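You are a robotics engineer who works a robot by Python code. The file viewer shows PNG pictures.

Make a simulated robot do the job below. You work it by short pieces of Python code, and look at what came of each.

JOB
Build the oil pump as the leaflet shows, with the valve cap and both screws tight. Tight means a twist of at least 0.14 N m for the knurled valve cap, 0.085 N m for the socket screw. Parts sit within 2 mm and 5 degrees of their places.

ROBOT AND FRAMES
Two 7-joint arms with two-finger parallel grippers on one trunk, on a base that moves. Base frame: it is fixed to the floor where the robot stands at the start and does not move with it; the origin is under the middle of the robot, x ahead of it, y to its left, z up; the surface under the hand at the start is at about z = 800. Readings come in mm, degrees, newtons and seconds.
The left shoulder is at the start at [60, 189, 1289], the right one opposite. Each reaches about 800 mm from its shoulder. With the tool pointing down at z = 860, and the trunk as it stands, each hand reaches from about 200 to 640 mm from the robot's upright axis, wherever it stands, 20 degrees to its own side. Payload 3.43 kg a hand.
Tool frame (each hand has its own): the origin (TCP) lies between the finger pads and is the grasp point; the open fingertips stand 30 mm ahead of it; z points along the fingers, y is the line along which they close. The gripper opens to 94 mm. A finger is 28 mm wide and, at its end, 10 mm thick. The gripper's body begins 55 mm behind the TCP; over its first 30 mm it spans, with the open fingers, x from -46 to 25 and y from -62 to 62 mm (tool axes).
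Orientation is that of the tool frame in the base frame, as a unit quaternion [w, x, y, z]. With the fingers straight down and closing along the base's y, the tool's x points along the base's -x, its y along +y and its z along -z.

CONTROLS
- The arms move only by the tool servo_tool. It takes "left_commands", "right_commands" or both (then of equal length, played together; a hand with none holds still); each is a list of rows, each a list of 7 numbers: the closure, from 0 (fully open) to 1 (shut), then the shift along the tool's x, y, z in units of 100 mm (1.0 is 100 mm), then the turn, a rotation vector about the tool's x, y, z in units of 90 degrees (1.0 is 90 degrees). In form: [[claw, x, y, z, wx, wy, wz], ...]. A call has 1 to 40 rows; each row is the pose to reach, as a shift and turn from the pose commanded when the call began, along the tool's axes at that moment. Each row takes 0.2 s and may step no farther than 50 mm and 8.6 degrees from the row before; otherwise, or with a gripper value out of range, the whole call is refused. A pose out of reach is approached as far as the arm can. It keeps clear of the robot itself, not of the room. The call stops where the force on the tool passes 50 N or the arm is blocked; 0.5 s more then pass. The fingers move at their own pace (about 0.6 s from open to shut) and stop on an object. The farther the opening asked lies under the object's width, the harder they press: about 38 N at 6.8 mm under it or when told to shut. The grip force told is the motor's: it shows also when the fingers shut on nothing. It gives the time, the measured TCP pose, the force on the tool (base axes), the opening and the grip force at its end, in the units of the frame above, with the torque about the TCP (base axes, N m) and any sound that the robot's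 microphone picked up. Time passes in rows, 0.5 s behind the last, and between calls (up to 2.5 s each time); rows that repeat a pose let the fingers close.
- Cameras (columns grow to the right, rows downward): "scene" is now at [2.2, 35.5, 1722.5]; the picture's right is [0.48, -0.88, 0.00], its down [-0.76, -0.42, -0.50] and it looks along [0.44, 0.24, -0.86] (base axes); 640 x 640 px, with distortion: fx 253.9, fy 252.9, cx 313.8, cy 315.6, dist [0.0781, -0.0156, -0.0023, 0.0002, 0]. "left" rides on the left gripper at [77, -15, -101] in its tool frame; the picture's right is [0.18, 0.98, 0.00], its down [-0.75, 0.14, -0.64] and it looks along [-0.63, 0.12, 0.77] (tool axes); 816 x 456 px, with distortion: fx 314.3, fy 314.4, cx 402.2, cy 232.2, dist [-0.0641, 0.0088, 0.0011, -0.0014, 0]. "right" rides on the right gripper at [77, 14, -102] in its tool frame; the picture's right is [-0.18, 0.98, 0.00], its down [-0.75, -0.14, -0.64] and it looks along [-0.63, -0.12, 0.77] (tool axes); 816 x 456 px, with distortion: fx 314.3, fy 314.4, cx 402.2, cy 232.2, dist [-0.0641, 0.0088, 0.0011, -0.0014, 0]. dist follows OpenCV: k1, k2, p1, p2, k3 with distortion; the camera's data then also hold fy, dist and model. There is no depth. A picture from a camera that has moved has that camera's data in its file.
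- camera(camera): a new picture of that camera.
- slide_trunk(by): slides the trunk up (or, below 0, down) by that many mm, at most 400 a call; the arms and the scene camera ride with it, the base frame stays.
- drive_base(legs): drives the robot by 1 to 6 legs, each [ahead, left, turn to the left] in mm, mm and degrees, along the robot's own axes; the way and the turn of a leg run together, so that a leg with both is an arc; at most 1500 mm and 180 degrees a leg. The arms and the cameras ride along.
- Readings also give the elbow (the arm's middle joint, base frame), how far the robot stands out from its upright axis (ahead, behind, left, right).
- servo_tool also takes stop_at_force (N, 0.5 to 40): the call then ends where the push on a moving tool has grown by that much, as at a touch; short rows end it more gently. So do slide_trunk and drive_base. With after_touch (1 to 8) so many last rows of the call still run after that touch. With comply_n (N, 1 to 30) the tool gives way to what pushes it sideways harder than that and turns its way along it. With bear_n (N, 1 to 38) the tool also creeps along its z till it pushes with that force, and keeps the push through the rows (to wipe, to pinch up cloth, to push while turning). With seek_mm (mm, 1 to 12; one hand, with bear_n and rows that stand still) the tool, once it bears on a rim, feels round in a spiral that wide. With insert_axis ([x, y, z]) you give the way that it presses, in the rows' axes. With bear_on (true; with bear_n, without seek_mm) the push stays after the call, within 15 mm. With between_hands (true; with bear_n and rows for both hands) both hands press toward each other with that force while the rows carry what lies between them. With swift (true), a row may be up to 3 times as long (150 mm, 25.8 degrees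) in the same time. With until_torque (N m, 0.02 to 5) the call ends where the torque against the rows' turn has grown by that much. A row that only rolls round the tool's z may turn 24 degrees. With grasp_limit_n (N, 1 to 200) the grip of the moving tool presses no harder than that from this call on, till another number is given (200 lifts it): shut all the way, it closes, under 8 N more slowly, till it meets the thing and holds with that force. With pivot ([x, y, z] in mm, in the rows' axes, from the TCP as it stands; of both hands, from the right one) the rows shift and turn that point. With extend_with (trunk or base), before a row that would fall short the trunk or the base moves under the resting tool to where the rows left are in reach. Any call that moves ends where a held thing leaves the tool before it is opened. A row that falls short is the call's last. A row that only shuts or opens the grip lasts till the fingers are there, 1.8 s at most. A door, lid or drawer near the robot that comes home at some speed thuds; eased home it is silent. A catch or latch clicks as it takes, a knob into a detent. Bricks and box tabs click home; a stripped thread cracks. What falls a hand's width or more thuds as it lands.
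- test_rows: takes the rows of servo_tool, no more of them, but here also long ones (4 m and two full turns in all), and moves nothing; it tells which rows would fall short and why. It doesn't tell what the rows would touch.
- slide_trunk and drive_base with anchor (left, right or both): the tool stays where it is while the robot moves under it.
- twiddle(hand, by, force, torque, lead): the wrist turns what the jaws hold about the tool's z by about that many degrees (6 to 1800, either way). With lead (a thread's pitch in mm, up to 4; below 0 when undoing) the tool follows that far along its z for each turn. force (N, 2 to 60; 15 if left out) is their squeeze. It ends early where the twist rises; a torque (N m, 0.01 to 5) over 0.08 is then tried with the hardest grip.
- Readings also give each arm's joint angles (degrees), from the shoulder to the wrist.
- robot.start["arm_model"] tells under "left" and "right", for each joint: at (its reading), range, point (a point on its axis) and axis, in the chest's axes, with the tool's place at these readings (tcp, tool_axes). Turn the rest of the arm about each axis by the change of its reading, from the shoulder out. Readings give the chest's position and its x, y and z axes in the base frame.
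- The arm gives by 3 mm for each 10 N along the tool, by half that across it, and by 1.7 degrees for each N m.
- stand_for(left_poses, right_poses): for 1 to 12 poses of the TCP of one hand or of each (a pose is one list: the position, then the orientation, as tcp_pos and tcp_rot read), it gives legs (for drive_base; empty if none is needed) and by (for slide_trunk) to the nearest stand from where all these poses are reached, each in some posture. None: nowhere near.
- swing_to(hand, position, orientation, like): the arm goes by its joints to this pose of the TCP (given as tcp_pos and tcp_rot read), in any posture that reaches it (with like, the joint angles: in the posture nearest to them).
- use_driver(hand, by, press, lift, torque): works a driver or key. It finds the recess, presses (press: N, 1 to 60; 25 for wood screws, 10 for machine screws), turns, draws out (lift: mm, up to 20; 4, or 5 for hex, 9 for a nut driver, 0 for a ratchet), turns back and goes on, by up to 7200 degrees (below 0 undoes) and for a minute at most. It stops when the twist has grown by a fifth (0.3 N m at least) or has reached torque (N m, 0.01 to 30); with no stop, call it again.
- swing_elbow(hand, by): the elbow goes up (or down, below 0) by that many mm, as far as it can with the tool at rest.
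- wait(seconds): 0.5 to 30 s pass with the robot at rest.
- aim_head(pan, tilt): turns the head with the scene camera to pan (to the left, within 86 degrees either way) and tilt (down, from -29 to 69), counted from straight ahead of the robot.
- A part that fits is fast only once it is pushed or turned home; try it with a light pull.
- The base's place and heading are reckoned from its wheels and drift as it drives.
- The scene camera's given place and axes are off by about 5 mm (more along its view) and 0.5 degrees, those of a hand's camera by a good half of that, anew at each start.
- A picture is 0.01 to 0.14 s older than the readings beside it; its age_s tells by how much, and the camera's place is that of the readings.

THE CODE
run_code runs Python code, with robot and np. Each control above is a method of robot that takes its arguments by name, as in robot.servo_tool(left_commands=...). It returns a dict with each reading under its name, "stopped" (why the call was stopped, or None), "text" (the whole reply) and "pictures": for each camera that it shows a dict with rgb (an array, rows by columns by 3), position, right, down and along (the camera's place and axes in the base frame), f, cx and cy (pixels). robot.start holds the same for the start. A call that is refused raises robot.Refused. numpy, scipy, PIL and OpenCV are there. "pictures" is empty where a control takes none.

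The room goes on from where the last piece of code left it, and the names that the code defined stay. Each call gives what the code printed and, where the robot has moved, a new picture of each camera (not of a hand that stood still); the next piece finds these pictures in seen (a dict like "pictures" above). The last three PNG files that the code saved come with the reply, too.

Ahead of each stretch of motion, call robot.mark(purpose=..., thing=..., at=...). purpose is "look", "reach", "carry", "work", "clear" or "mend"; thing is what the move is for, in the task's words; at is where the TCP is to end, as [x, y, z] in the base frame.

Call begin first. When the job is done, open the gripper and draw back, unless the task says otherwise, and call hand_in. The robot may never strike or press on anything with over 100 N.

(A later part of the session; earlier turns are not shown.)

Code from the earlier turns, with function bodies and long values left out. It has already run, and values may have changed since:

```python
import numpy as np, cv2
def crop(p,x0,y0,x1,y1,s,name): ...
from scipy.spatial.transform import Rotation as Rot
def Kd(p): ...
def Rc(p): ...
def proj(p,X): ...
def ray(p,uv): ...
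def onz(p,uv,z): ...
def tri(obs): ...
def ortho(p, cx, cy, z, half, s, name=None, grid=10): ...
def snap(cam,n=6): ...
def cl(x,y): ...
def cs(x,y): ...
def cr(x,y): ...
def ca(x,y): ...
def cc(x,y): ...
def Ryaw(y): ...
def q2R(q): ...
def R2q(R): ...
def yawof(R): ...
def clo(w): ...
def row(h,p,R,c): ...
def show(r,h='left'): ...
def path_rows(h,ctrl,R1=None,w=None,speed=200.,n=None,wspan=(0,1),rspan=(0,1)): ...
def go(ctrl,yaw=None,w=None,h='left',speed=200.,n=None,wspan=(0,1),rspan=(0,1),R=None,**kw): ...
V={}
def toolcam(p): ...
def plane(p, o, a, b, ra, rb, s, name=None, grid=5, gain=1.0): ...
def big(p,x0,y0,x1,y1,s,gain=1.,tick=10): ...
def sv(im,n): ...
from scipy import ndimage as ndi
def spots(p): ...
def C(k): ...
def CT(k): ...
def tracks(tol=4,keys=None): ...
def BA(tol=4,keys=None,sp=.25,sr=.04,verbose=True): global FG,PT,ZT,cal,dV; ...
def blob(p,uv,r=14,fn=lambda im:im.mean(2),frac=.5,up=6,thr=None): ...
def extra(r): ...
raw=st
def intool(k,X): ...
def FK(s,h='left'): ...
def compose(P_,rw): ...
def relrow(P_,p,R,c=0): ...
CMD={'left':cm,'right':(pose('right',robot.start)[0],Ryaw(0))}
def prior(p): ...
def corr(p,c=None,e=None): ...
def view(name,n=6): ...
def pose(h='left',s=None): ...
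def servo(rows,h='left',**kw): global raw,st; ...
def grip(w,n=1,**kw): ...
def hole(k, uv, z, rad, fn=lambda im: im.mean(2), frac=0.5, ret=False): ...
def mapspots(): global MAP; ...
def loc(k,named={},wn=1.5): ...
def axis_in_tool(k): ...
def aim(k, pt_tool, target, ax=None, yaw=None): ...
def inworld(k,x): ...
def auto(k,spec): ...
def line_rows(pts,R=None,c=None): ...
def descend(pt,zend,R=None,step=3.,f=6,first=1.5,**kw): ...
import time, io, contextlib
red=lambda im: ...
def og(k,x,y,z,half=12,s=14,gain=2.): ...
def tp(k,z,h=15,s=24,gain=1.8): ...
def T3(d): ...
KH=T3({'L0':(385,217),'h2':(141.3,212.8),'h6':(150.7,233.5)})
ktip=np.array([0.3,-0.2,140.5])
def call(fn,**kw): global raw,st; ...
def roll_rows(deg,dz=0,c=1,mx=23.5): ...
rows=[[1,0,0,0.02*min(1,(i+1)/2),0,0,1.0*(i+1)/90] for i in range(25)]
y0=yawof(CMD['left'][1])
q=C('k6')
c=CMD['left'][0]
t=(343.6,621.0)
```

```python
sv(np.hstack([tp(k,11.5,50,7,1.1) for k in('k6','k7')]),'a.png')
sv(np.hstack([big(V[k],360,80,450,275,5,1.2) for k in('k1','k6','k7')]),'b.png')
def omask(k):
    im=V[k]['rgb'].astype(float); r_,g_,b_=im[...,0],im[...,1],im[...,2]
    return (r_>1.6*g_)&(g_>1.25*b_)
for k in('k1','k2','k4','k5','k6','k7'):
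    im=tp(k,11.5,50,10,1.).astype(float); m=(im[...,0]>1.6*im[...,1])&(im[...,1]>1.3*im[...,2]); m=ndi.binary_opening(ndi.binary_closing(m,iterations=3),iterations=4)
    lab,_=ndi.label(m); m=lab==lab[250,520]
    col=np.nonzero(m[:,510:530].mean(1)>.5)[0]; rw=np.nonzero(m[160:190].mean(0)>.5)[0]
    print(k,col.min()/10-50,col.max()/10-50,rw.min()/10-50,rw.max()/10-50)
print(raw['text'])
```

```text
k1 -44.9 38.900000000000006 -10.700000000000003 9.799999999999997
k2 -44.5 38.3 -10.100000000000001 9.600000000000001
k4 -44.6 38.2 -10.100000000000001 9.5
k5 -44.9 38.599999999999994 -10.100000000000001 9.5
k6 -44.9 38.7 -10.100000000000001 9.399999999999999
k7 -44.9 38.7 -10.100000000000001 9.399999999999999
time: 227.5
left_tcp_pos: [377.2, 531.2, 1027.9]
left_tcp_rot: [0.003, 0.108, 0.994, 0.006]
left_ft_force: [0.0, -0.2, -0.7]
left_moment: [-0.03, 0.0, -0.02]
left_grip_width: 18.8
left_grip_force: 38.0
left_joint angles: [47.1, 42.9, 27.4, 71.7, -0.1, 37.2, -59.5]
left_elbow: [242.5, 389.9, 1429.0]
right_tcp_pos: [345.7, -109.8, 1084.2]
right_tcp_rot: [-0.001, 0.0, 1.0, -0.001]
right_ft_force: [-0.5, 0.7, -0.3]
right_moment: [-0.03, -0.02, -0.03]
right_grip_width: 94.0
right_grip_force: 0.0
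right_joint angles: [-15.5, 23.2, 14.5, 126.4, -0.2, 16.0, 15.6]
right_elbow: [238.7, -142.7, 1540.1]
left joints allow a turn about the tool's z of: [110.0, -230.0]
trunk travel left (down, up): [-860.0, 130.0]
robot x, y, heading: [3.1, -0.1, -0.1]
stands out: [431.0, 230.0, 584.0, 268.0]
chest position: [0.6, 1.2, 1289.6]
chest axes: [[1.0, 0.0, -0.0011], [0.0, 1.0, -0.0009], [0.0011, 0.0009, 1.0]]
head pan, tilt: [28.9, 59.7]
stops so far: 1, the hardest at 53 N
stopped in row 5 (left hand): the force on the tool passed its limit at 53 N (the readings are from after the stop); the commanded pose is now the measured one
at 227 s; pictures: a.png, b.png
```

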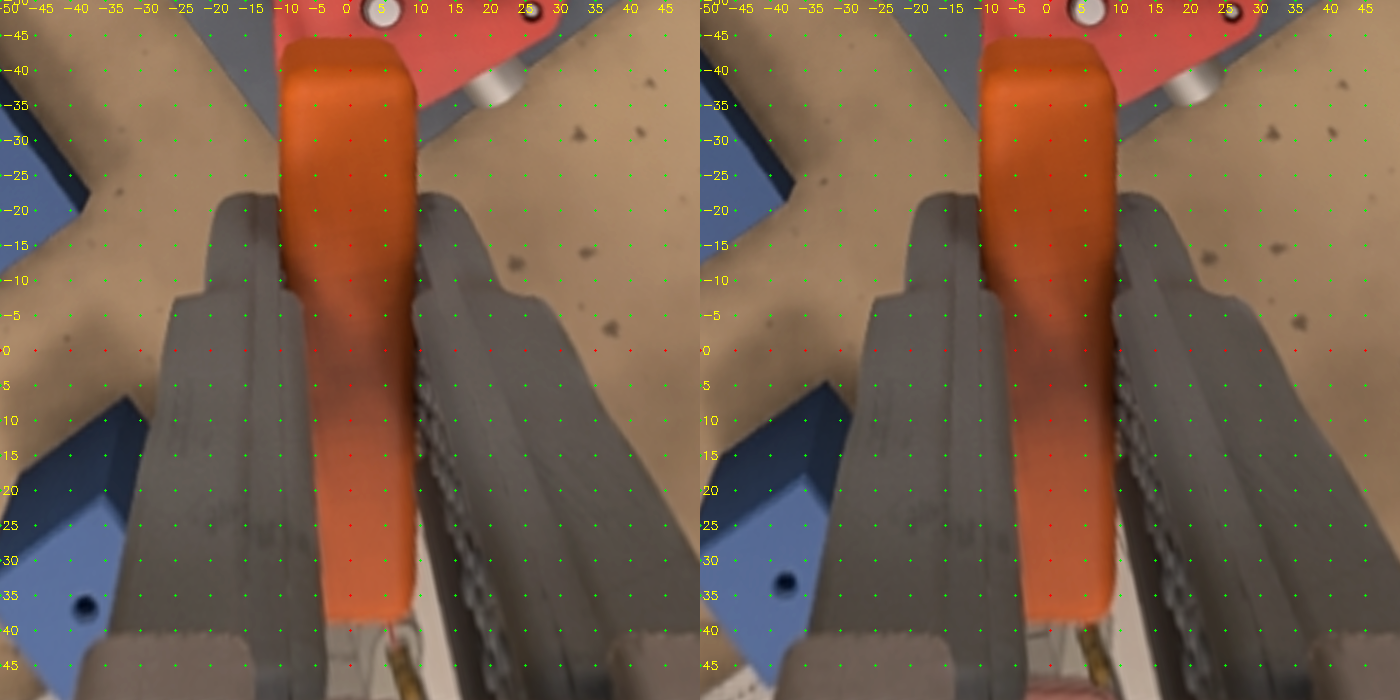

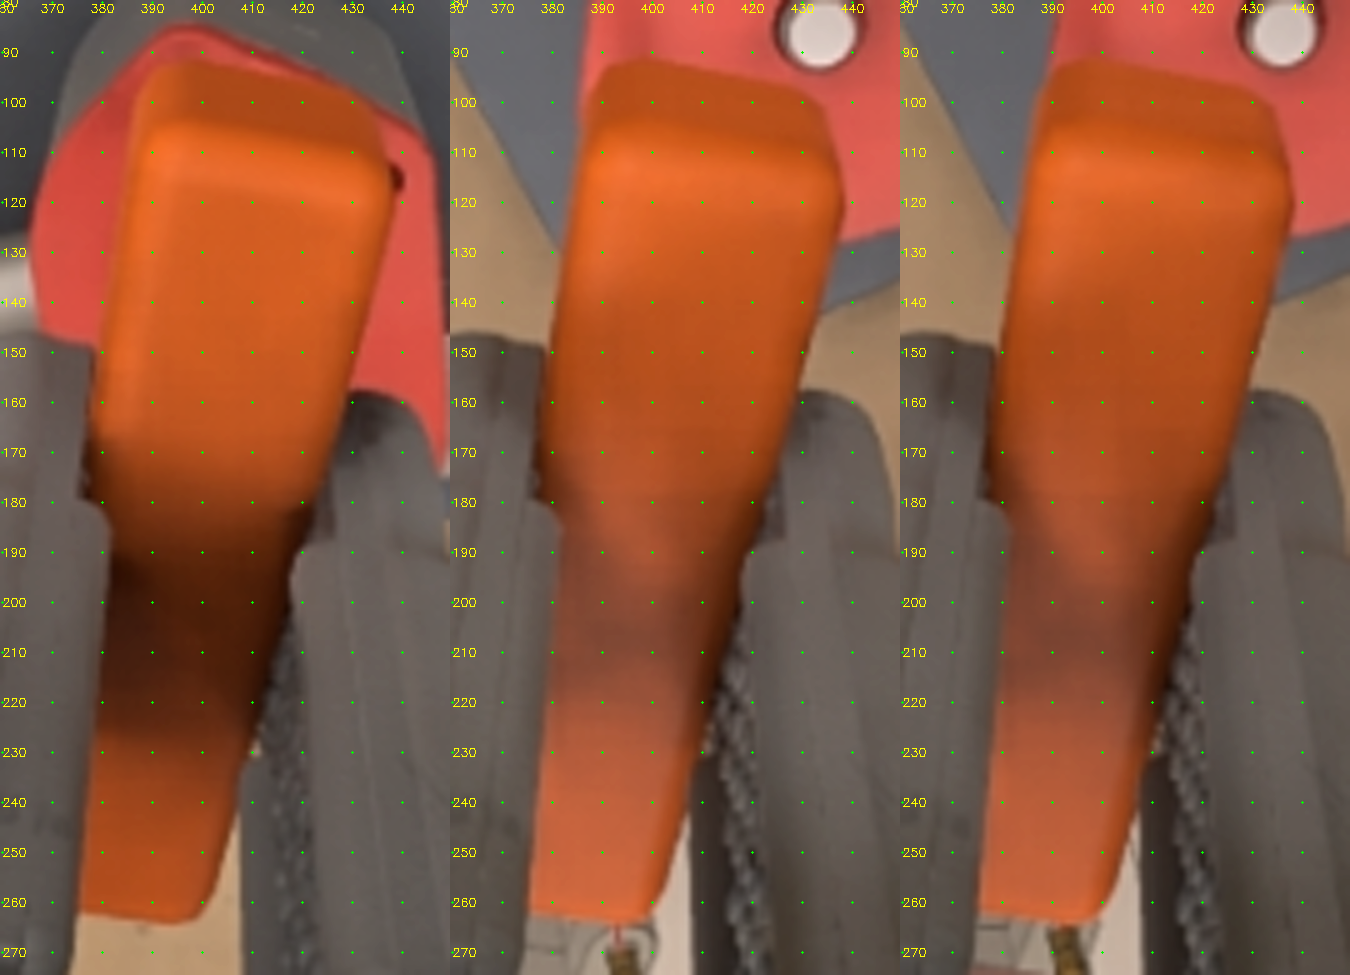

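```python
def og(k,x,y,z,half=12,s=14,gain=2.): return np.clip(ortho(C(k),x,y,z,half,s,None,5)*float(gain),0,255).astype(np.uint8)
def recmd(k):
    q=C(k); m=pose('left',raw); CMD['left']=(q['pt']*.5+m[0]*.5,Rot.from_matrix([q['Rt'],m[1]]).mean().as_matrix()); V[k]['cmd']=CMD['left']
recmd('k7')
robot.mark(purpose='carry',thing='hex key',at=[343,621.4,1035.5])
c=CMD['left'][0]; t=(343.6,621.0)
go([(c[0],c[1],1076),(t[0],t[1],1080),(t[0],t[1],1056),(t[0],t[1],1035)],yaw=45,speed=130,n=14)
p=view('k8'); loc('k8'); print(inworld('k8',ktip),PT['scrL'])
sv(np.hstack([og('k8',379.7,534.7,z,12,20,1.6) for z in(883,885,888)]),'a.png')
```

```text
t 230.5 stop None | p [ 343.9  620.5 1031.5] yaw 44.92 zax [-0.0066 -0.0049 -1.    ] | F [-0.5, 0.1, -0.4] M [0.01, -0.01, -0.01] w 18.8 gf 37.8 chest [1.4, 1.6, 1289.2] q [56.6, 54.0, 19.6, 58.3, -0.2, 48.5, -11.6]
   > stops so far: 1, the hardest at 53 N
k8 pose [ 344.02  621.59 1032.26] yaw 44.89 zax [-0.007  -0.0052 -1.    ] | cmd [ 343.6  621.  1035. ] 45.00 [-0. -0. -1.]
loc k8 22 med 0.11 [ 343.92  620.61 1033.43] yaw 44.90 [-0.0075 -0.0054 -1.    ] {}
[342.79 619.5  892.94] [342.9534787  621.40808181 868.95974691]
at 231 s; pictures: scene, left, a.png
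```

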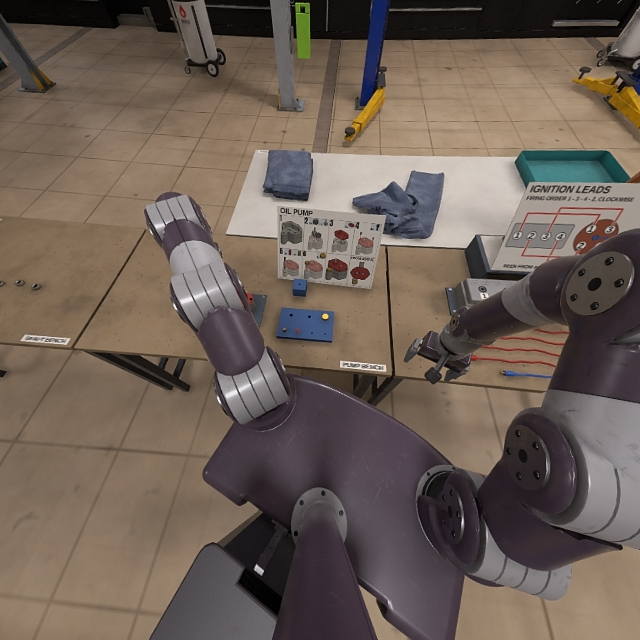

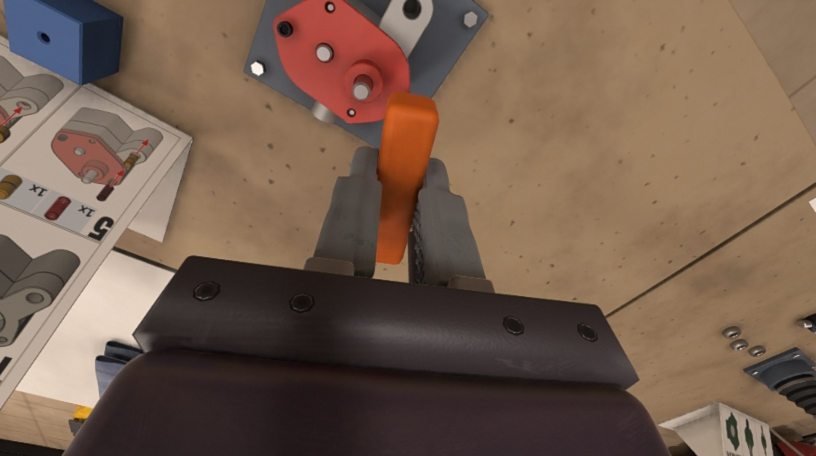

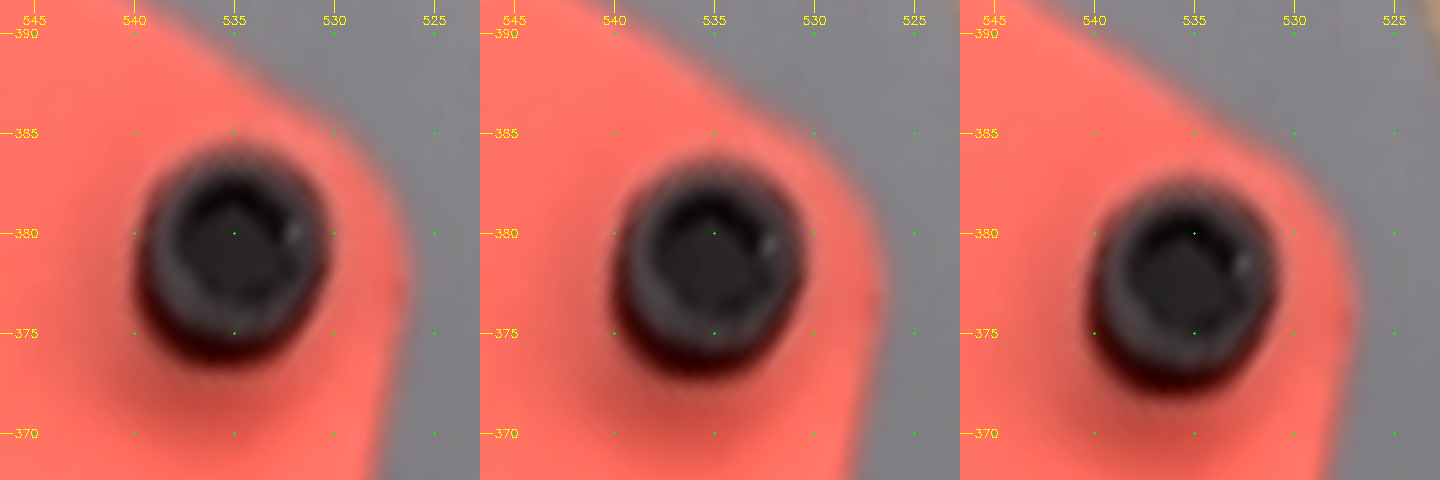

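```python
pt,R=aim('k8',ktip,(342.95,621.3,894.8),(0,0,1))
go([pt],R=R,n=1)
p=view('k9'); loc('k9'); e=inworld('k9',ktip); print(e)
if np.hypot(e[0]-343,e[1]-621.3)<1.5:
    robot.mark(purpose='work',thing='second socket screw',at=[343,621.4,1022])
    r=call(robot.use_driver,hand='left',by=3000,press=10,lift=5,torque=0.18)
    p=view('k10'); loc('k10'); print(inworld('k10',ktip))
```

```text
t 231.2 stop None | p [ 341.8  621.  1035. ] yaw 45.28 zax [ 0.0015 -0.0037 -1.    ] | F [-0.5, 0.0, -0.7] M [0.0, 0.0, 0.0] w 18.8 gf 37.9 chest [1.2, 1.4, 1289.2] q [56.9, 53.6, 19.7, 58.5, 0.1, 48.1, -11.6]
   > stops so far: 1, the hardest at 53 N
k9 pose [ 341.59  620.76 1035.37] yaw 45.31 zax [ 3.0e-04 -2.8e-03 -1.0e+00] | cmd [ 342.7   622.04 1036.87] 45.00 [ 0.0075  0.0054 -1.    ]
loc k9 23 med 0.10 [ 342.66  621.7  1035.26] yaw 45.36 [-1.0e-04 -1.6e-03 -1.0e+00] {}
[342.58 621.12 894.76]
t 292.5 stop None | p [ 341.5  621.4 1030.7] yaw -83.84 zax [ 0.0019 -0.0098 -0.9999] | F [0.9, -0.3, -1.0] M [0.01, 0.03, 0.01] w 18.8 gf 38.2 chest [1.0, 1.3, 1289.2] q [57.1, 54.2, 20.0, 57.8, 0.5, 48.4, -141.3]
   > stops so far: 1, the hardest at 53 N
   > turned: 722.0
k10 pose [ 341.9   621.58 1030.9 ] yaw -83.89 zax [ 7.e-04 -9.e-03 -1.e+00] | cmd [ 341.5  621.4 1030.7] -83.84 [ 0.0019 -0.0098 -0.9999]
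loc k10 22 med 0.13 [ 341.62  622.   1031.03] yaw -83.81 [ 0.002  -0.0098 -0.9999] {}
[341.67 620.89 890.53]
at 293 s; pictures: scene, left
```

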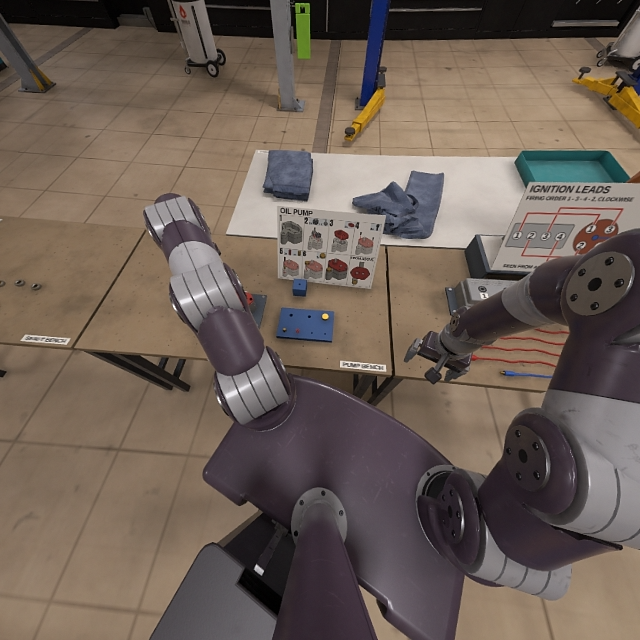

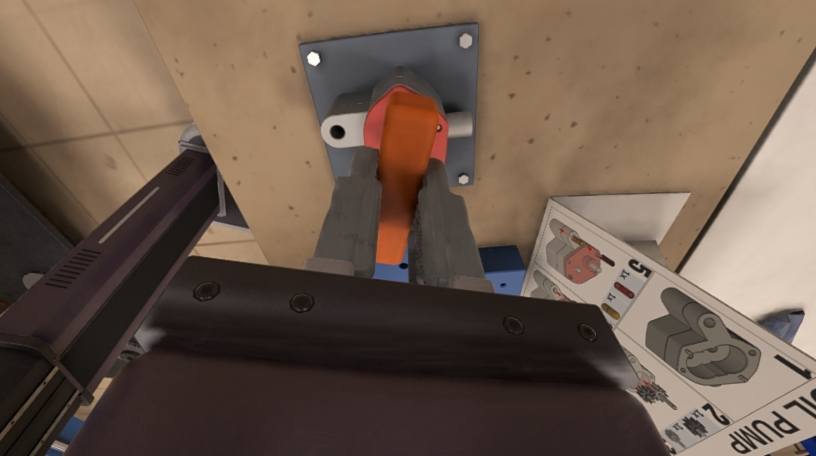

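```python
r=call(robot.use_driver,hand='left',by=3000,press=10,lift=5,torque=0.18)
p=view('k11'); loc('k11'); print(inworld('k11',ktip))
```

```text
t 344.3 stop None | p [ 342.7  621.6 1030.1] yaw -79.13 zax [-0.0043 -0.0146 -0.9999] | F [0.0, 0.0, 0.1] M [0.04, 0.03, -0.03] w 18.8 gf 37.6 chest [1.1, 1.4, 1289.2] q [57.0, 54.9, 19.5, 57.2, 0.3, 49.1, -136.4]
   > stops so far: 1, the hardest at 53 N
   > turned: 712.0
k11 pose [ 342.61  622.62 1030.05] yaw -79.17 zax [-0.0047 -0.0131 -0.9999] | cmd [ 342.7  621.6 1030.1] -79.13 [-0.0043 -0.0146 -0.9999]
loc k11 22 med 0.14 [ 342.57  622.8  1029.96] yaw -79.25 [-0.0021 -0.0138 -0.9999] {}
[342.03 621.12 889.47]
at 344 s; pictures: scene, left
```

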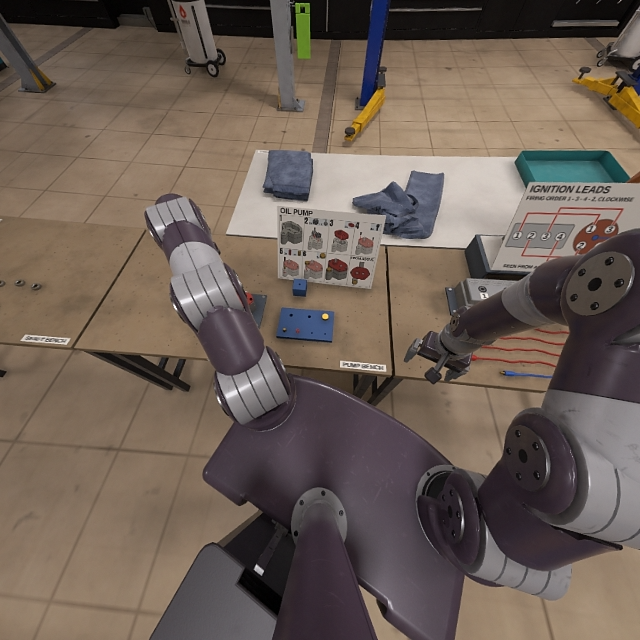

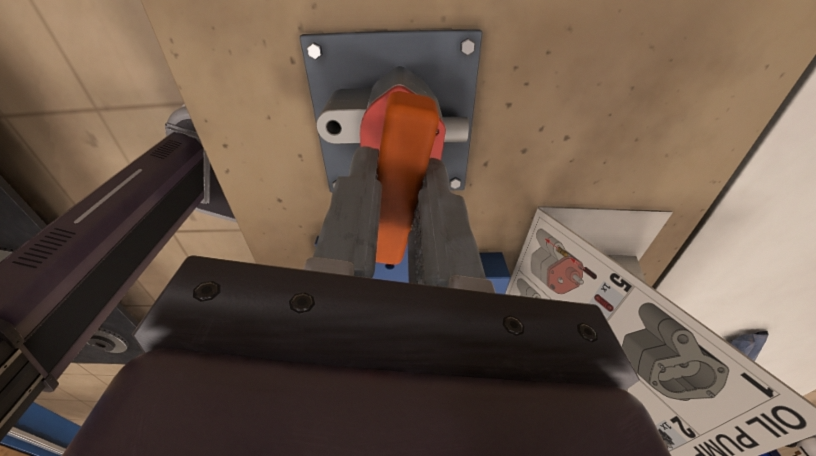

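```python
recmd('k11'); ktip=np.array([0.3,0.2,140.5])
e=inworld('k11',ktip)
pt,R=aim('k11',ktip,(342.95,621.3,e[2]),(0,0,1))
go([pt],R=R,n=1)
p=view('k12'); loc('k12'); e=inworld('k12',ktip); print(e)
if np.hypot(e[0]-343,e[1]-621.3)<1.7:
    r=call(robot.use_driver,hand='left',by=3000,press=10,lift=5,torque=0.18)
    p=view('k13'); loc('k13'); print(inworld('k13',ktip))
```

```text
t 344.9 stop None | p [ 343.4  620.  1029.2] yaw -79.13 zax [-0.0013 -0.0015 -1.    ] | F [-0.2, 0.1, 0.1] M [0.0, -0.01, -0.01] w 18.8 gf 38.1 chest [1.2, 1.3, 1289.2] q [56.7, 54.0, 20.2, 58.1, 0.0, 47.7, -136.0]
   > stops so far: 1, the hardest at 53 N
k12 pose [ 343.47  620.37 1029.05] yaw -79.21 zax [-0.0016 -0.0019 -1.    ] | cmd [ 342.87  620.37 1030.04] -79.19 [-1.1e-03 -4.0e-04 -1.0e+00]
loc k12 21 med 0.12 [ 343.33  620.89 1029.16] yaw -79.25 [-5.0e-04 -1.9e-03 -1.0e+00] {}
[343.4  620.95 888.66]
t 384.0 stop the twist has grown | p [ 343.5  620.8 1021.5] yaw -59.75 zax [-3.0e-04 -4.5e-03 -1.0e+00] | F [-0.1, -0.7, 0.5] M [-0.09, -0.01, -0.01] w 18.8 gf 38.0 chest [1.3, 1.3, 1289.1] q [56.9, 54.7, 20.7, 57.6, 0.3, 47.0, -116.9]
   > stops so far: 1, the hardest at 53 N
   > turned: 318.0
k13 pose [ 342.8   620.91 1022.15] yaw -59.78 zax [-3.0e-04 -3.2e-03 -1.0e+00] | cmd [ 343.5  620.8 1021.5] -59.75 [-3.0e-04 -4.5e-03 -1.0e+00]
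loc k13 19 med 0.15 [ 342.53  621.16 1022.27] yaw -59.82 [ 0.0048 -0.0026 -1.    ] {}
[343.22 621.16 881.77]
at 384 s; pictures: scene, left
```

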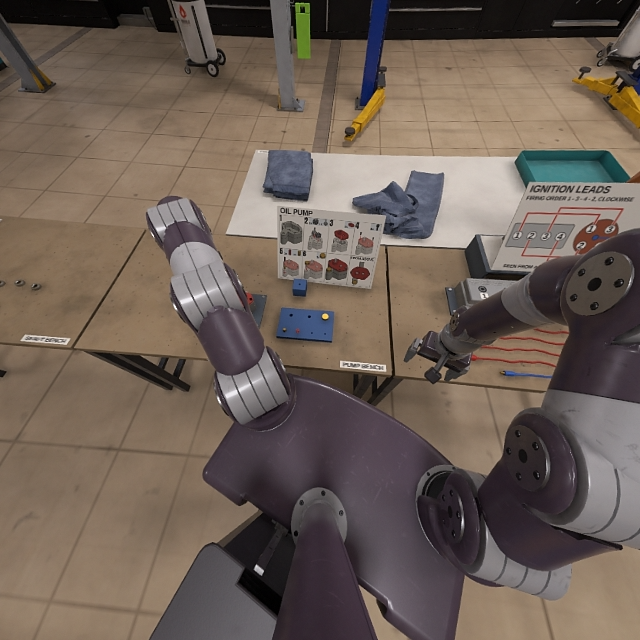

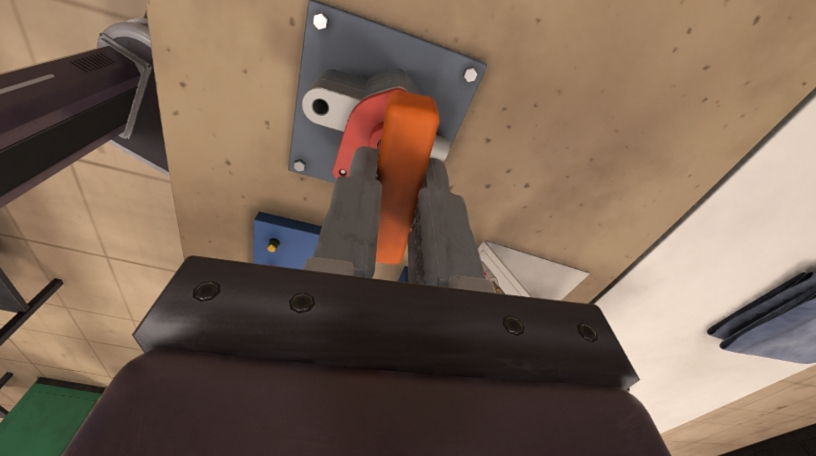

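```python
rows=[[1,0,0,0.01*min(1,(i+1)/2),0,0,1.0*(i+1)/90] for i in range(25)]
y0=yawof(CMD['left'][1])
r=call(robot.servo_tool,left_commands=rows,until_torque=0.14)
dy=y0-yawof(CMD['left'][1]); print('turned',dy)
if r['stopped']:
    robot.mark(purpose='clear',thing='second socket screw',at=[343,621.4,1032])
    back=-min(3,max(1.5,dy/2))/90
    r=call(robot.servo_tool,left_commands=[[1,0,0,0,0,0,back]]+[[1,0,0,-z/100,0,0,back] for z in(2,5,9)],stop_at_force=12)
p=view('k14'); loc('k14'); print(inworld('k14',ktip))
```

```text
t 386.8 stop stopped in row 12 (left hand): the torque grew by the amount asked; the commanded pose is now the measured one | p [ 343.6  620.7 1021.4] yaw -70.30 zax [ 0.0016 -0.0012 -1.    ] | F [-0.4, -0.1, 1.9] M [-0.1, 0.0, 0.05] w 18.8 gf 37.7 chest [1.1, 1.1, 1289.2] q [56.8, 54.8, 20.6, 57.5, 0.1, 47.1, -127.3]
   > stops so far: 1, the hardest at 53 N
   > stopped in row 12 (left hand): the torque grew by the amount asked; the commanded pose is now the measured one
turned 10.557437196385436
t 388.2 stop None | p [ 342.7  618.8 1030.2] yaw -67.41 zax [ 0.0011  0.0017 -1.    ] | F [0.6, -0.4, -0.6] M [0.0, 0.03, -0.01] w 18.8 gf 37.7 chest [1.3, 1.4, 1289.2] q [56.7, 53.3, 20.8, 58.5, 0.0, 47.1, -124.2]
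   > stops so far: 1, the hardest at 53 N
k14 pose [ 342.77  619.55 1030.62] yaw -67.47 zax [ 0.0012  0.0025 -1.    ] | cmd [ 342.7  618.8 1030.2] -67.41 [ 0.0011  0.0017 -1.    ]
loc k14 20 med 0.15 [ 343.    620.17 1030.68] yaw -67.51 [ 0.0027  0.003  -1.    ] {}
[343.45 620.95 890.18]
at 388 s; pictures: scene, left
```

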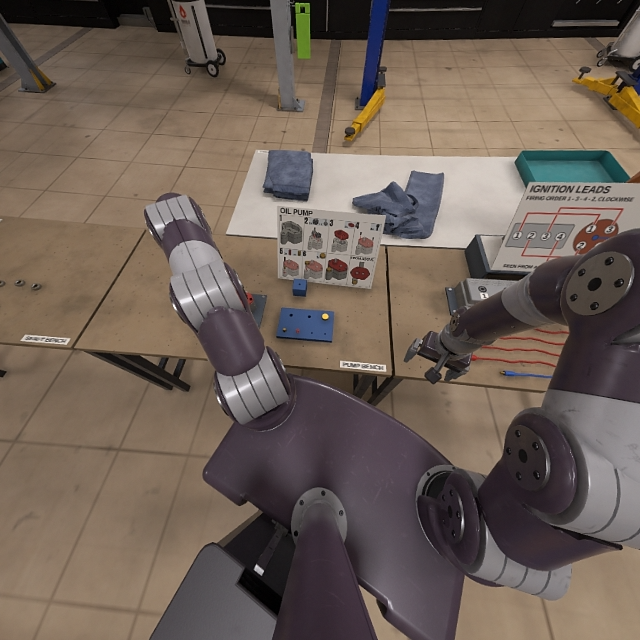

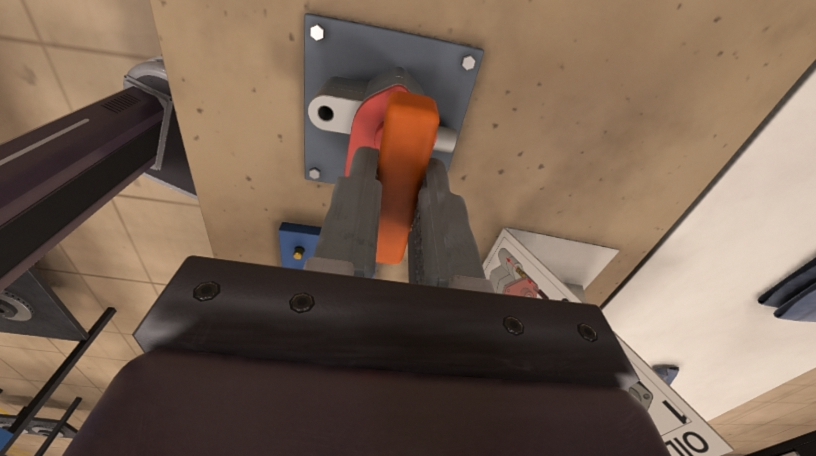

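```python
recmd('k14')
robot.mark(purpose='mend',thing='first socket screw',at=[379.6,534.6,1022.2])
c=CMD['left'][0]; t=(379.5,534.3)
go([(c[0],c[1],1052),(c[0],c[1],1080),(t[0],t[1],1076),(t[0],t[1],1030)],yaw=-69.3,speed=130,n=12)
p=view('k15'); loc('k15'); 
with contextlib.redirect_stdout(io.StringIO()):
    o={'dowA':hole('k15',proj(C('k15'),PT['dowA']),PT['dowA'][2],3),'boltA':hole('k15',proj(C('k15'),PT['boltA']),PT['boltA'][2],9)}
loc('k15',o)
print(inworld('k15',ktip),'earlier in socket',inworld('k5',ktip),inworld('k6',ktip),'left',inworld('k13',ktip),PT['scrL'])
sv(np.hstack([og('k15',343,621.4,z,12,20,1.6) for z in(883,888)]),'a.png')
```

```text
t 390.8 stop None | p [ 379.9  534.  1029.6] yaw -68.97 zax [-0.005  -0.0038 -1.    ] | F [0.9, 0.5, -1.2] M [0.02, 0.01, 0.02] w 18.8 gf 37.4 chest [1.5, 1.2, 1289.2] q [47.3, 43.8, 27.1, 69.6, 0.0, 39.6, -116.3]
   > stops so far: 1, the hardest at 53 N
k15 pose [ 380.27  535.05 1030.05] yaw -69.00 zax [-0.0048 -0.0032 -1.    ] | cmd [ 379.5  534.3 1030. ] -69.30 [-0. -0. -1.]
loc k15 19 med 0.13 [ 380.05  536.05 1030.24] yaw -69.02 [-0.0026 -0.0028 -1.    ] {}
loc k15 21 med 0.12 [ 379.83  536.28 1030.19] yaw -69.02 [-0.0018 -0.0037 -1.    ] {'boltA': [0.1, 0.0], 'dowA': [-0.1, -0.1]}
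[379.66 536.11 889.69] earlier in socket [379.44 535.   881.78] [379.5  534.94 881.73] left [343.22 621.16 881.77] [342.9534787  621.40808181 868.95974691]
at 391 s; pictures: scene, left, a.png
```

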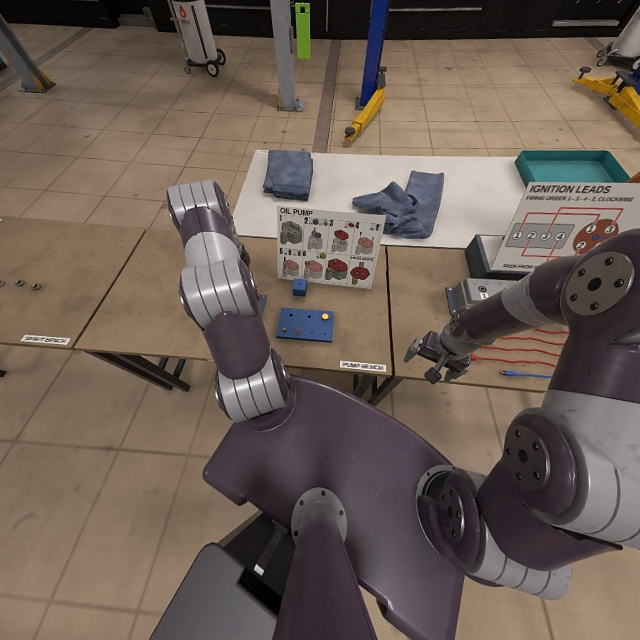

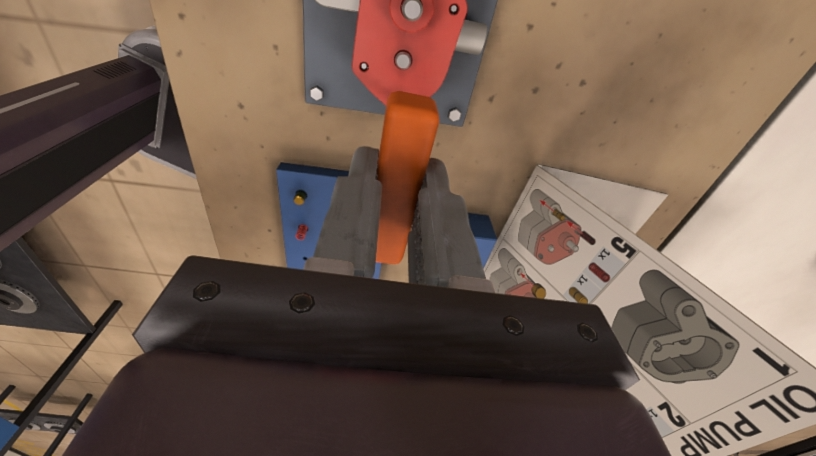

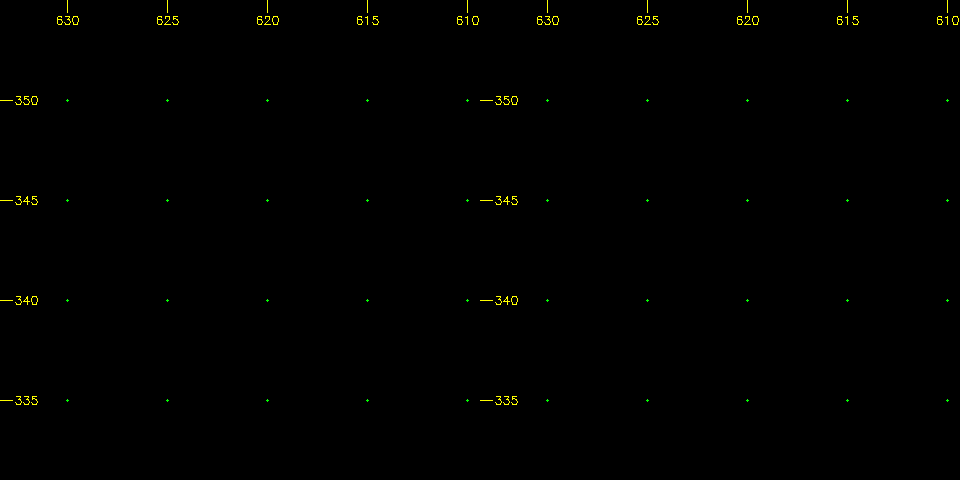

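```python
pt,R=aim('k15',ktip,(379.8,534.6,889))
r=descend(pt,1019,R,step=1.5,f=5,first=.7)
p=view('k16'); loc('k16'); print(inworld('k16',ktip))
```

```text
t 393.2 stop stopped in row 8 (left hand): the force on the tool changed by as much as was asked; the commanded pose now lies on the row's line, as far along as the tool got | p [ 379.8  533.9 1022.2] yaw -68.97 zax [-0.0067 -0.0027 -1.    ] | F [0.0, -0.4, 0.2] M [0.0, -0.04, -0.01] w 18.8 gf 38.0 chest [1.2, 1.4, 1288.7] q [47.0, 44.8, 27.3, 69.2, -0.3, 38.9, -115.8]
   > stops so far: 1, the hardest at 53 N
   > stopped in row 8 (left hand): the force on the tool changed by as much as was asked; the commanded pose now lies on the row's line, as far along as the tool got
   (commanded place re-read)
k16 pose [ 380.44  534.2  1022.18] yaw -69.00 zax [-0.0068 -0.0017 -1.    ] | cmd [ 379.64  532.79 1022.2 ] -69.30 [-0. -0. -1.]
loc k16 19 med 0.17 [ 380.39  534.4  1022.18] yaw -69.02 [-0.0049 -0.0026 -1.    ] {}
[379.78 534.39 881.68]
at 393 s; pictures: scene, left
```

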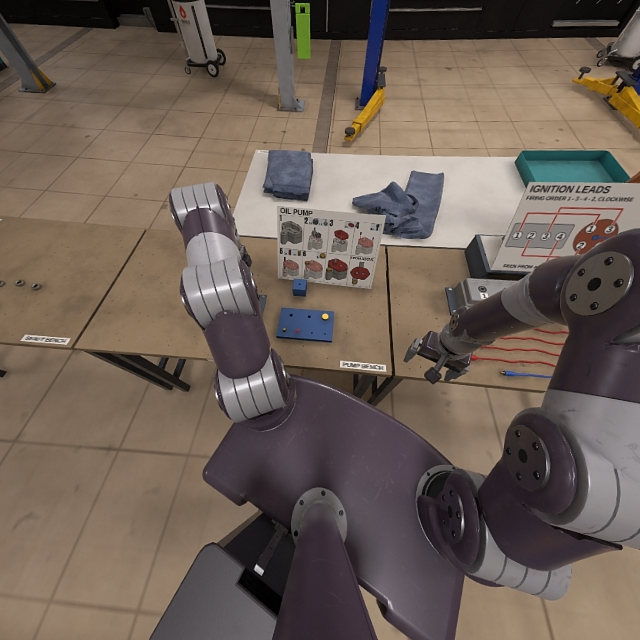

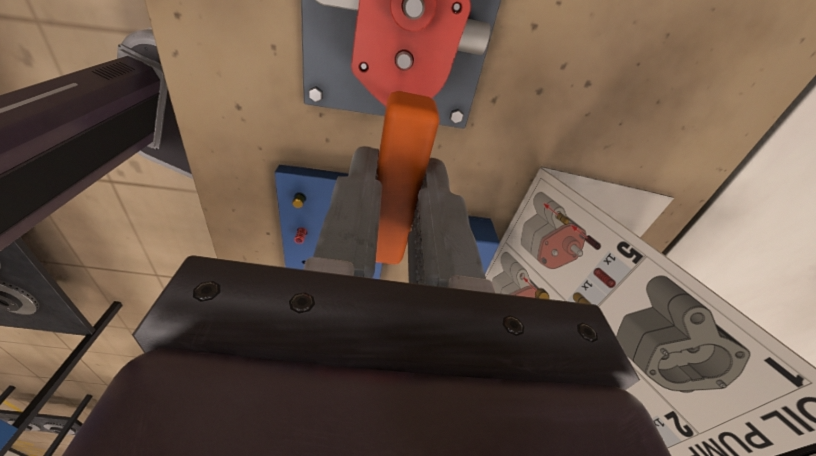

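```python
rows=[[1,0,0,0.01*min(1,(i+1)/2),0,0,1.0*(i+1)/90] for i in range(30)]
y0=yawof(pose('left',raw)[1])
r=call(robot.servo_tool,left_commands=rows,until_torque=0.15)
dy=y0-yawof(CMD['left'][1]); print('turned',dy)
if r['stopped']:
    robot.mark(purpose='clear',thing='first socket screw',at=[379.7,534.6,1031])
    back=-min(3,max(2,dy/2))/90
    r=call(robot.servo_tool,left_commands=[[1,0,0,0,0,0,back]]+[[1,0,0,-z/100,0,0,back] for z in(2,5,9)],stop_at_force=12)
p=view('k17'); loc('k17'); print(inworld('k17',ktip))
```

```text
t 394.9 stop stopped in row 7 (left hand): the torque grew by the amount asked; the commanded pose is now the measured one | p [ 379.4  534.  1022.2] yaw -74.06 zax [-0.004 -0.002 -1.   ] | F [-0.2, -0.1, 0.6] M [-0.03, 0.03, 0.06] w 18.8 gf 38.0 chest [1.4, 1.3, 1288.7] q [47.1, 44.6, 27.4, 69.4, -0.1, 38.7, -121.2]
   > stops so far: 1, the hardest at 53 N
   > stopped in row 7 (left hand): the torque grew by the amount asked; the commanded pose is now the measured one
turned 5.090963139178626
t 396.5 stop stopped in row 4 (left hand): the force on the tool changed by as much as was asked; the commanded pose now lies on the row's line, as far along as the tool got | p [ 381.3  534.3 1024.2] yaw -71.52 zax [-0.0086 -0.0086 -0.9999] | F [-0.3, 0.4, -0.2] M [-0.03, 0.01, 0.03] w 18.8 gf 38.2 chest [2.6, 1.9, 1288.5] q [47.1, 44.6, 27.1, 69.2, -0.2, 39.5, -118.4]
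   > stops so far: 1, the hardest at 53 N
   > stopped in row 4 (left hand): the force on the tool changed by as much as was asked; the commanded pose now lies on the row's line, as far along as the tool got
k17 pose [ 381.81  535.02 1024.49] yaw -71.49 zax [-0.0092 -0.0069 -0.9999] | cmd [ 381.3  534.3 1024.2] -71.52 [-0.0086 -0.0086 -0.9999]
loc k17 20 med 0.15 [ 380.91  535.21 1024.86] yaw -71.50 [-0.0076 -0.006  -1.    ] {}
[379.94 534.71 884.36]
at 397 s; pictures: scene
```

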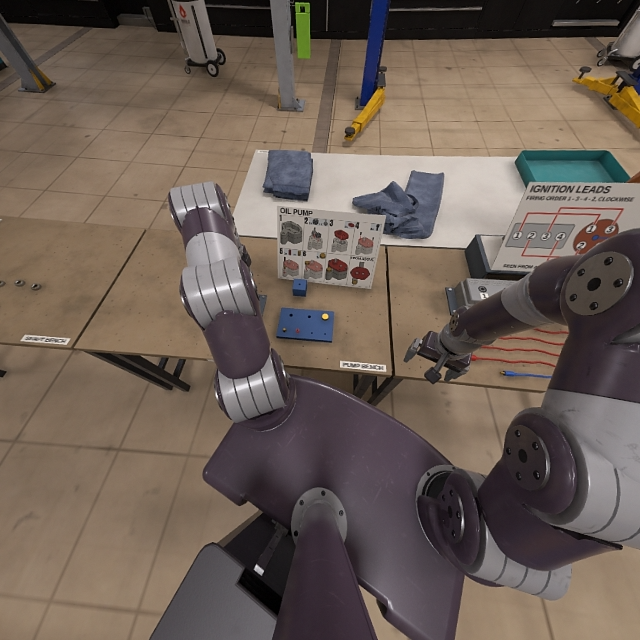

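```python
back=-2.5/90
r=call(robot.servo_tool,left_commands=[[1,0,0,0.003,0,0,back]]+[[1,0,0,-z/100,0,0,back] for z in(1,3,5,8)],stop_at_force=10)
p=view('k18'); loc('k18'); print(inworld('k18',ktip))
```

```text
t 397.9 stop None | p [ 381.   533.9 1031.7] yaw -69.22 zax [-0.0034 -0.0049 -1.    ] | F [0.5, -0.3, -0.5] M [-0.01, 0.01, 0.01] w 18.8 gf 37.9 chest [2.2, 1.5, 1288.5] q [47.1, 43.4, 27.0, 69.9, 0.0, 39.9, -116.3]
   > stops so far: 1, the hardest at 53 N
k18 pose [ 381.25  534.62 1032.38] yaw -69.21 zax [-0.0052 -0.005  -1.    ] | cmd [ 381.   533.9 1031.7] -69.22 [-0.0034 -0.0049 -1.    ]
loc k18 19 med 0.16 [ 380.06  534.74 1032.54] yaw -69.17 [-0.0031 -0.005  -1.    ] {}
[379.7  534.39 892.04]
at 398 s; pictures: scene, left
```

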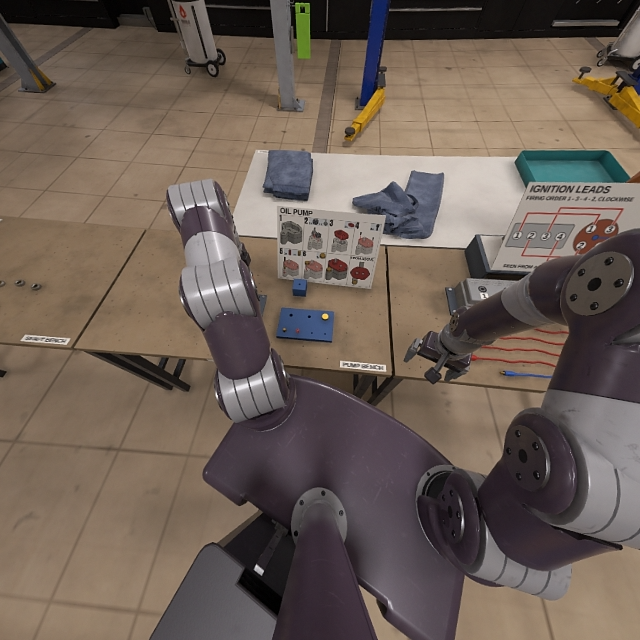

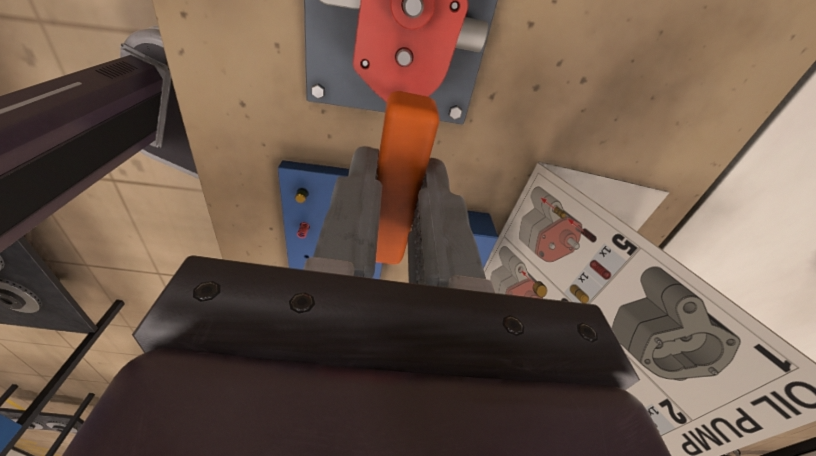

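```python
recmd('k18')
robot.mark(purpose='carry',thing='hex key',at=[554.5,415.1,947])
c=CMD['left'][0]; t=(554.5,415.0)
go([(c[0]+5,c[1]-4,1048),(t[0],t[1],1045),(t[0],t[1],998.5)],yaw=-67.2,speed=170)
p=view('k19'); loc('k19'); print(inworld('k19',ktip),KH)
print('pick-up line',inworld('g6u',ktip))
sv(np.hstack([og(k,554.5,415.1,849.5,45,5,1.3) for k in('k19','g6u','k8')]),'a.png')
for k in('k8','k3','k6','k4'): hole(k,proj(C(k),KH),849.5,7,lambda im:im[...,2])
```

```text
t 400.4 stop None | p [554.2 415.1 998. ] yaw -67.16 zax [ 0.  0. -1.] | F [0.3, 0.8, -0.9] M [-0.01, 0.0, -0.01] w 18.8 gf 38.4 chest [2.3, 2.4, 1288.7] q [24.6, 66.1, 15.1, 46.8, 0.0, 52.0, -91.7]
   > stops so far: 1, the hardest at 53 N
k19 pose [554.48 416.1  998.54] yaw -67.13 zax [-1.2e-03  1.0e-04 -1.0e+00] | cmd [554.5 415.  998.5] -67.20 [-0.  0. -1.]
loc k19 5 med 0.15 [555.06 416.16 998.46] yaw -67.12 [-1.1e-03  3.0e-04 -1.0e+00] {}
[554.98 416.55 857.96] [554.5 415.1 849.5]
pick-up line [554.77 416.09 872.58]
  hole k8 [553.65 415.95 849.5 ] dia 6.94
  hole k3 [553.99 415.9  849.5 ] dia 6.98
  hole k6 [553.8  415.34 849.5 ] dia 7.34
  hole k4 [553.75 415.76 849.5 ] dia 7.17
at 400 s; pictures: scene, left, a.png
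```

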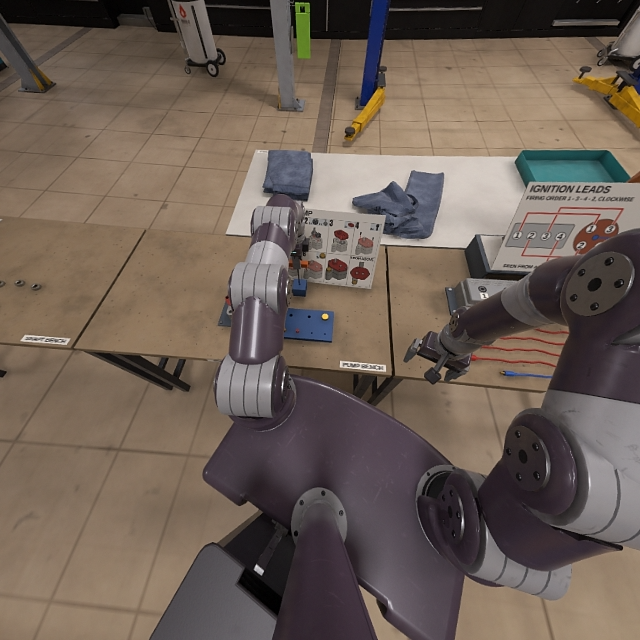

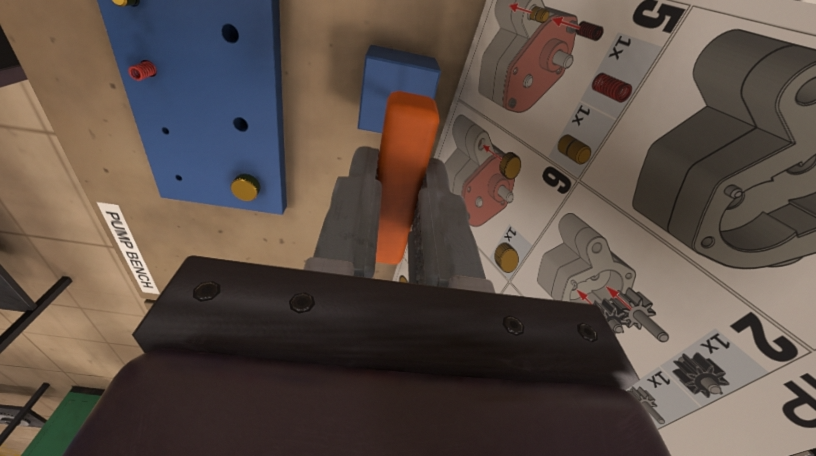

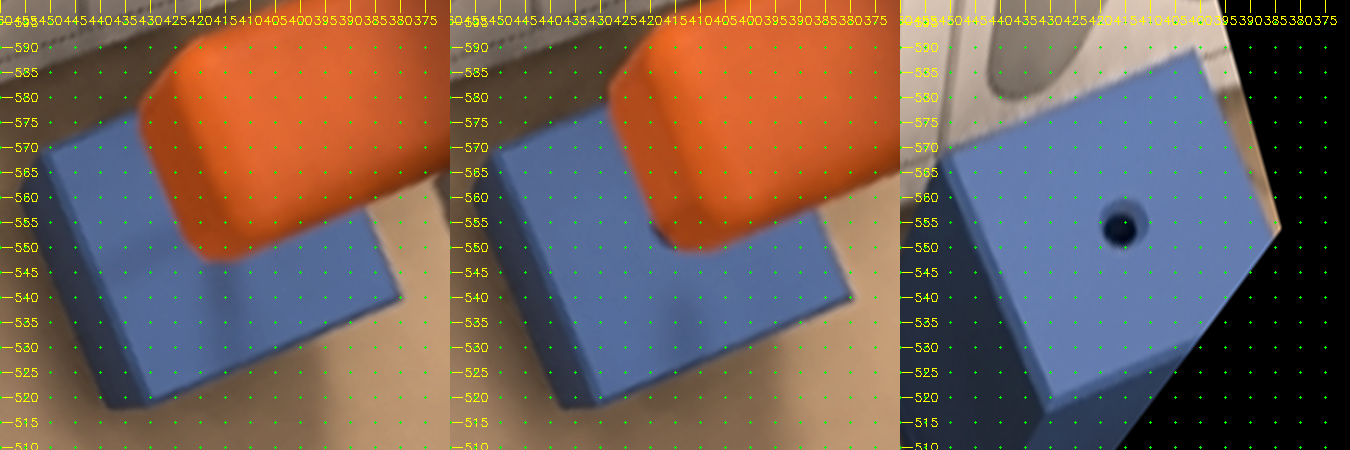

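```python
pt,R=aim('k19',ktip,(554.8,415.5,858))
r=descend(pt,943.5,R,step=4.8,f=6,first=2)
p=view('k20'); loc('k20')
yel=lambda im: im[...,0]-im[...,2]
with contextlib.redirect_stdout(io.StringIO()):
    oc={k:hole(k,proj(C(k),(476.5,251.5,828.5)),828.5,18,yel,frac=.7) for k in('g1','h1','g2','g5','k3')}
CAP=T3(oc)
SPR=T3({'g4':(509.6,210.6),'g2':(276.2,19.8),'L0':ca(566,270)})
PLU=T3({'g4':(600.5,222.8),'L0':ca(764,215)})
sv(np.vstack([np.hstack([og(k,*PLU,12,14,1.4) for k in('g4','k6','k3','k16')]),np.hstack([og(k,*SPR,12,14,1.4) for k in('g4','k6','k3','k20')])]),'a.png')
sv(np.rot90(big(V['g6'],490,0,710,220,5,1.2,0)).copy(),'b.png')
```

```text
t 403.9 stop stopped in row 13 (left hand): the force on the tool changed by as much as was asked; the commanded pose now lies on the row's line, as far along as the tool got | p [556.4 414.2 947.6] yaw -67.16 zax [-0.0033  0.0022 -1.    ] | F [-0.6, -0.7, 0.9] M [-0.02, -0.05, 0.02] w 18.8 gf 38.1 chest [2.1, 2.1, 1288.7] q [24.4, 74.6, 13.8, 41.4, -0.3, 50.2, -91.3]
   > stops so far: 1, the hardest at 53 N
   > stopped in row 13 (left hand): the force on the tool changed by as much as was asked; the commanded pose now lies on the row's line, as far along as the tool got
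   (commanded place re-read)
k20 pose [555.63 414.86 947.81] yaw -67.14 zax [-0.0041  0.0024 -1.    ] | cmd [554.32 413.95 947.6 ] -67.20 [-0.  0. -1.]
loc k20 3 med 0.51 [555.68 415.08 948.13] yaw -67.09 [-0.0024  0.0032 -1.    ] {}
[475.  251.7 829.6] u 535.5 v 46.6 [array([ 0. , -0.2]), array([-0.2, -0.1]), array([0.6, 0.3]), array([-0.3, -0.4]), array([0.3, 0.2])]
[367.7 318.3 834.3] u 462.7 v 149.7 [array([ 0.3, -0.1]), array([0.5, 0.5]), array([-0.2, -0.1])]
[347.  366.3 830.9] u 462.4 v 202.0 [array([ 0.6, -0.7]), array([-0. ,  0.4])]
at 404 s; pictures: scene, left, a.png, b.png
```

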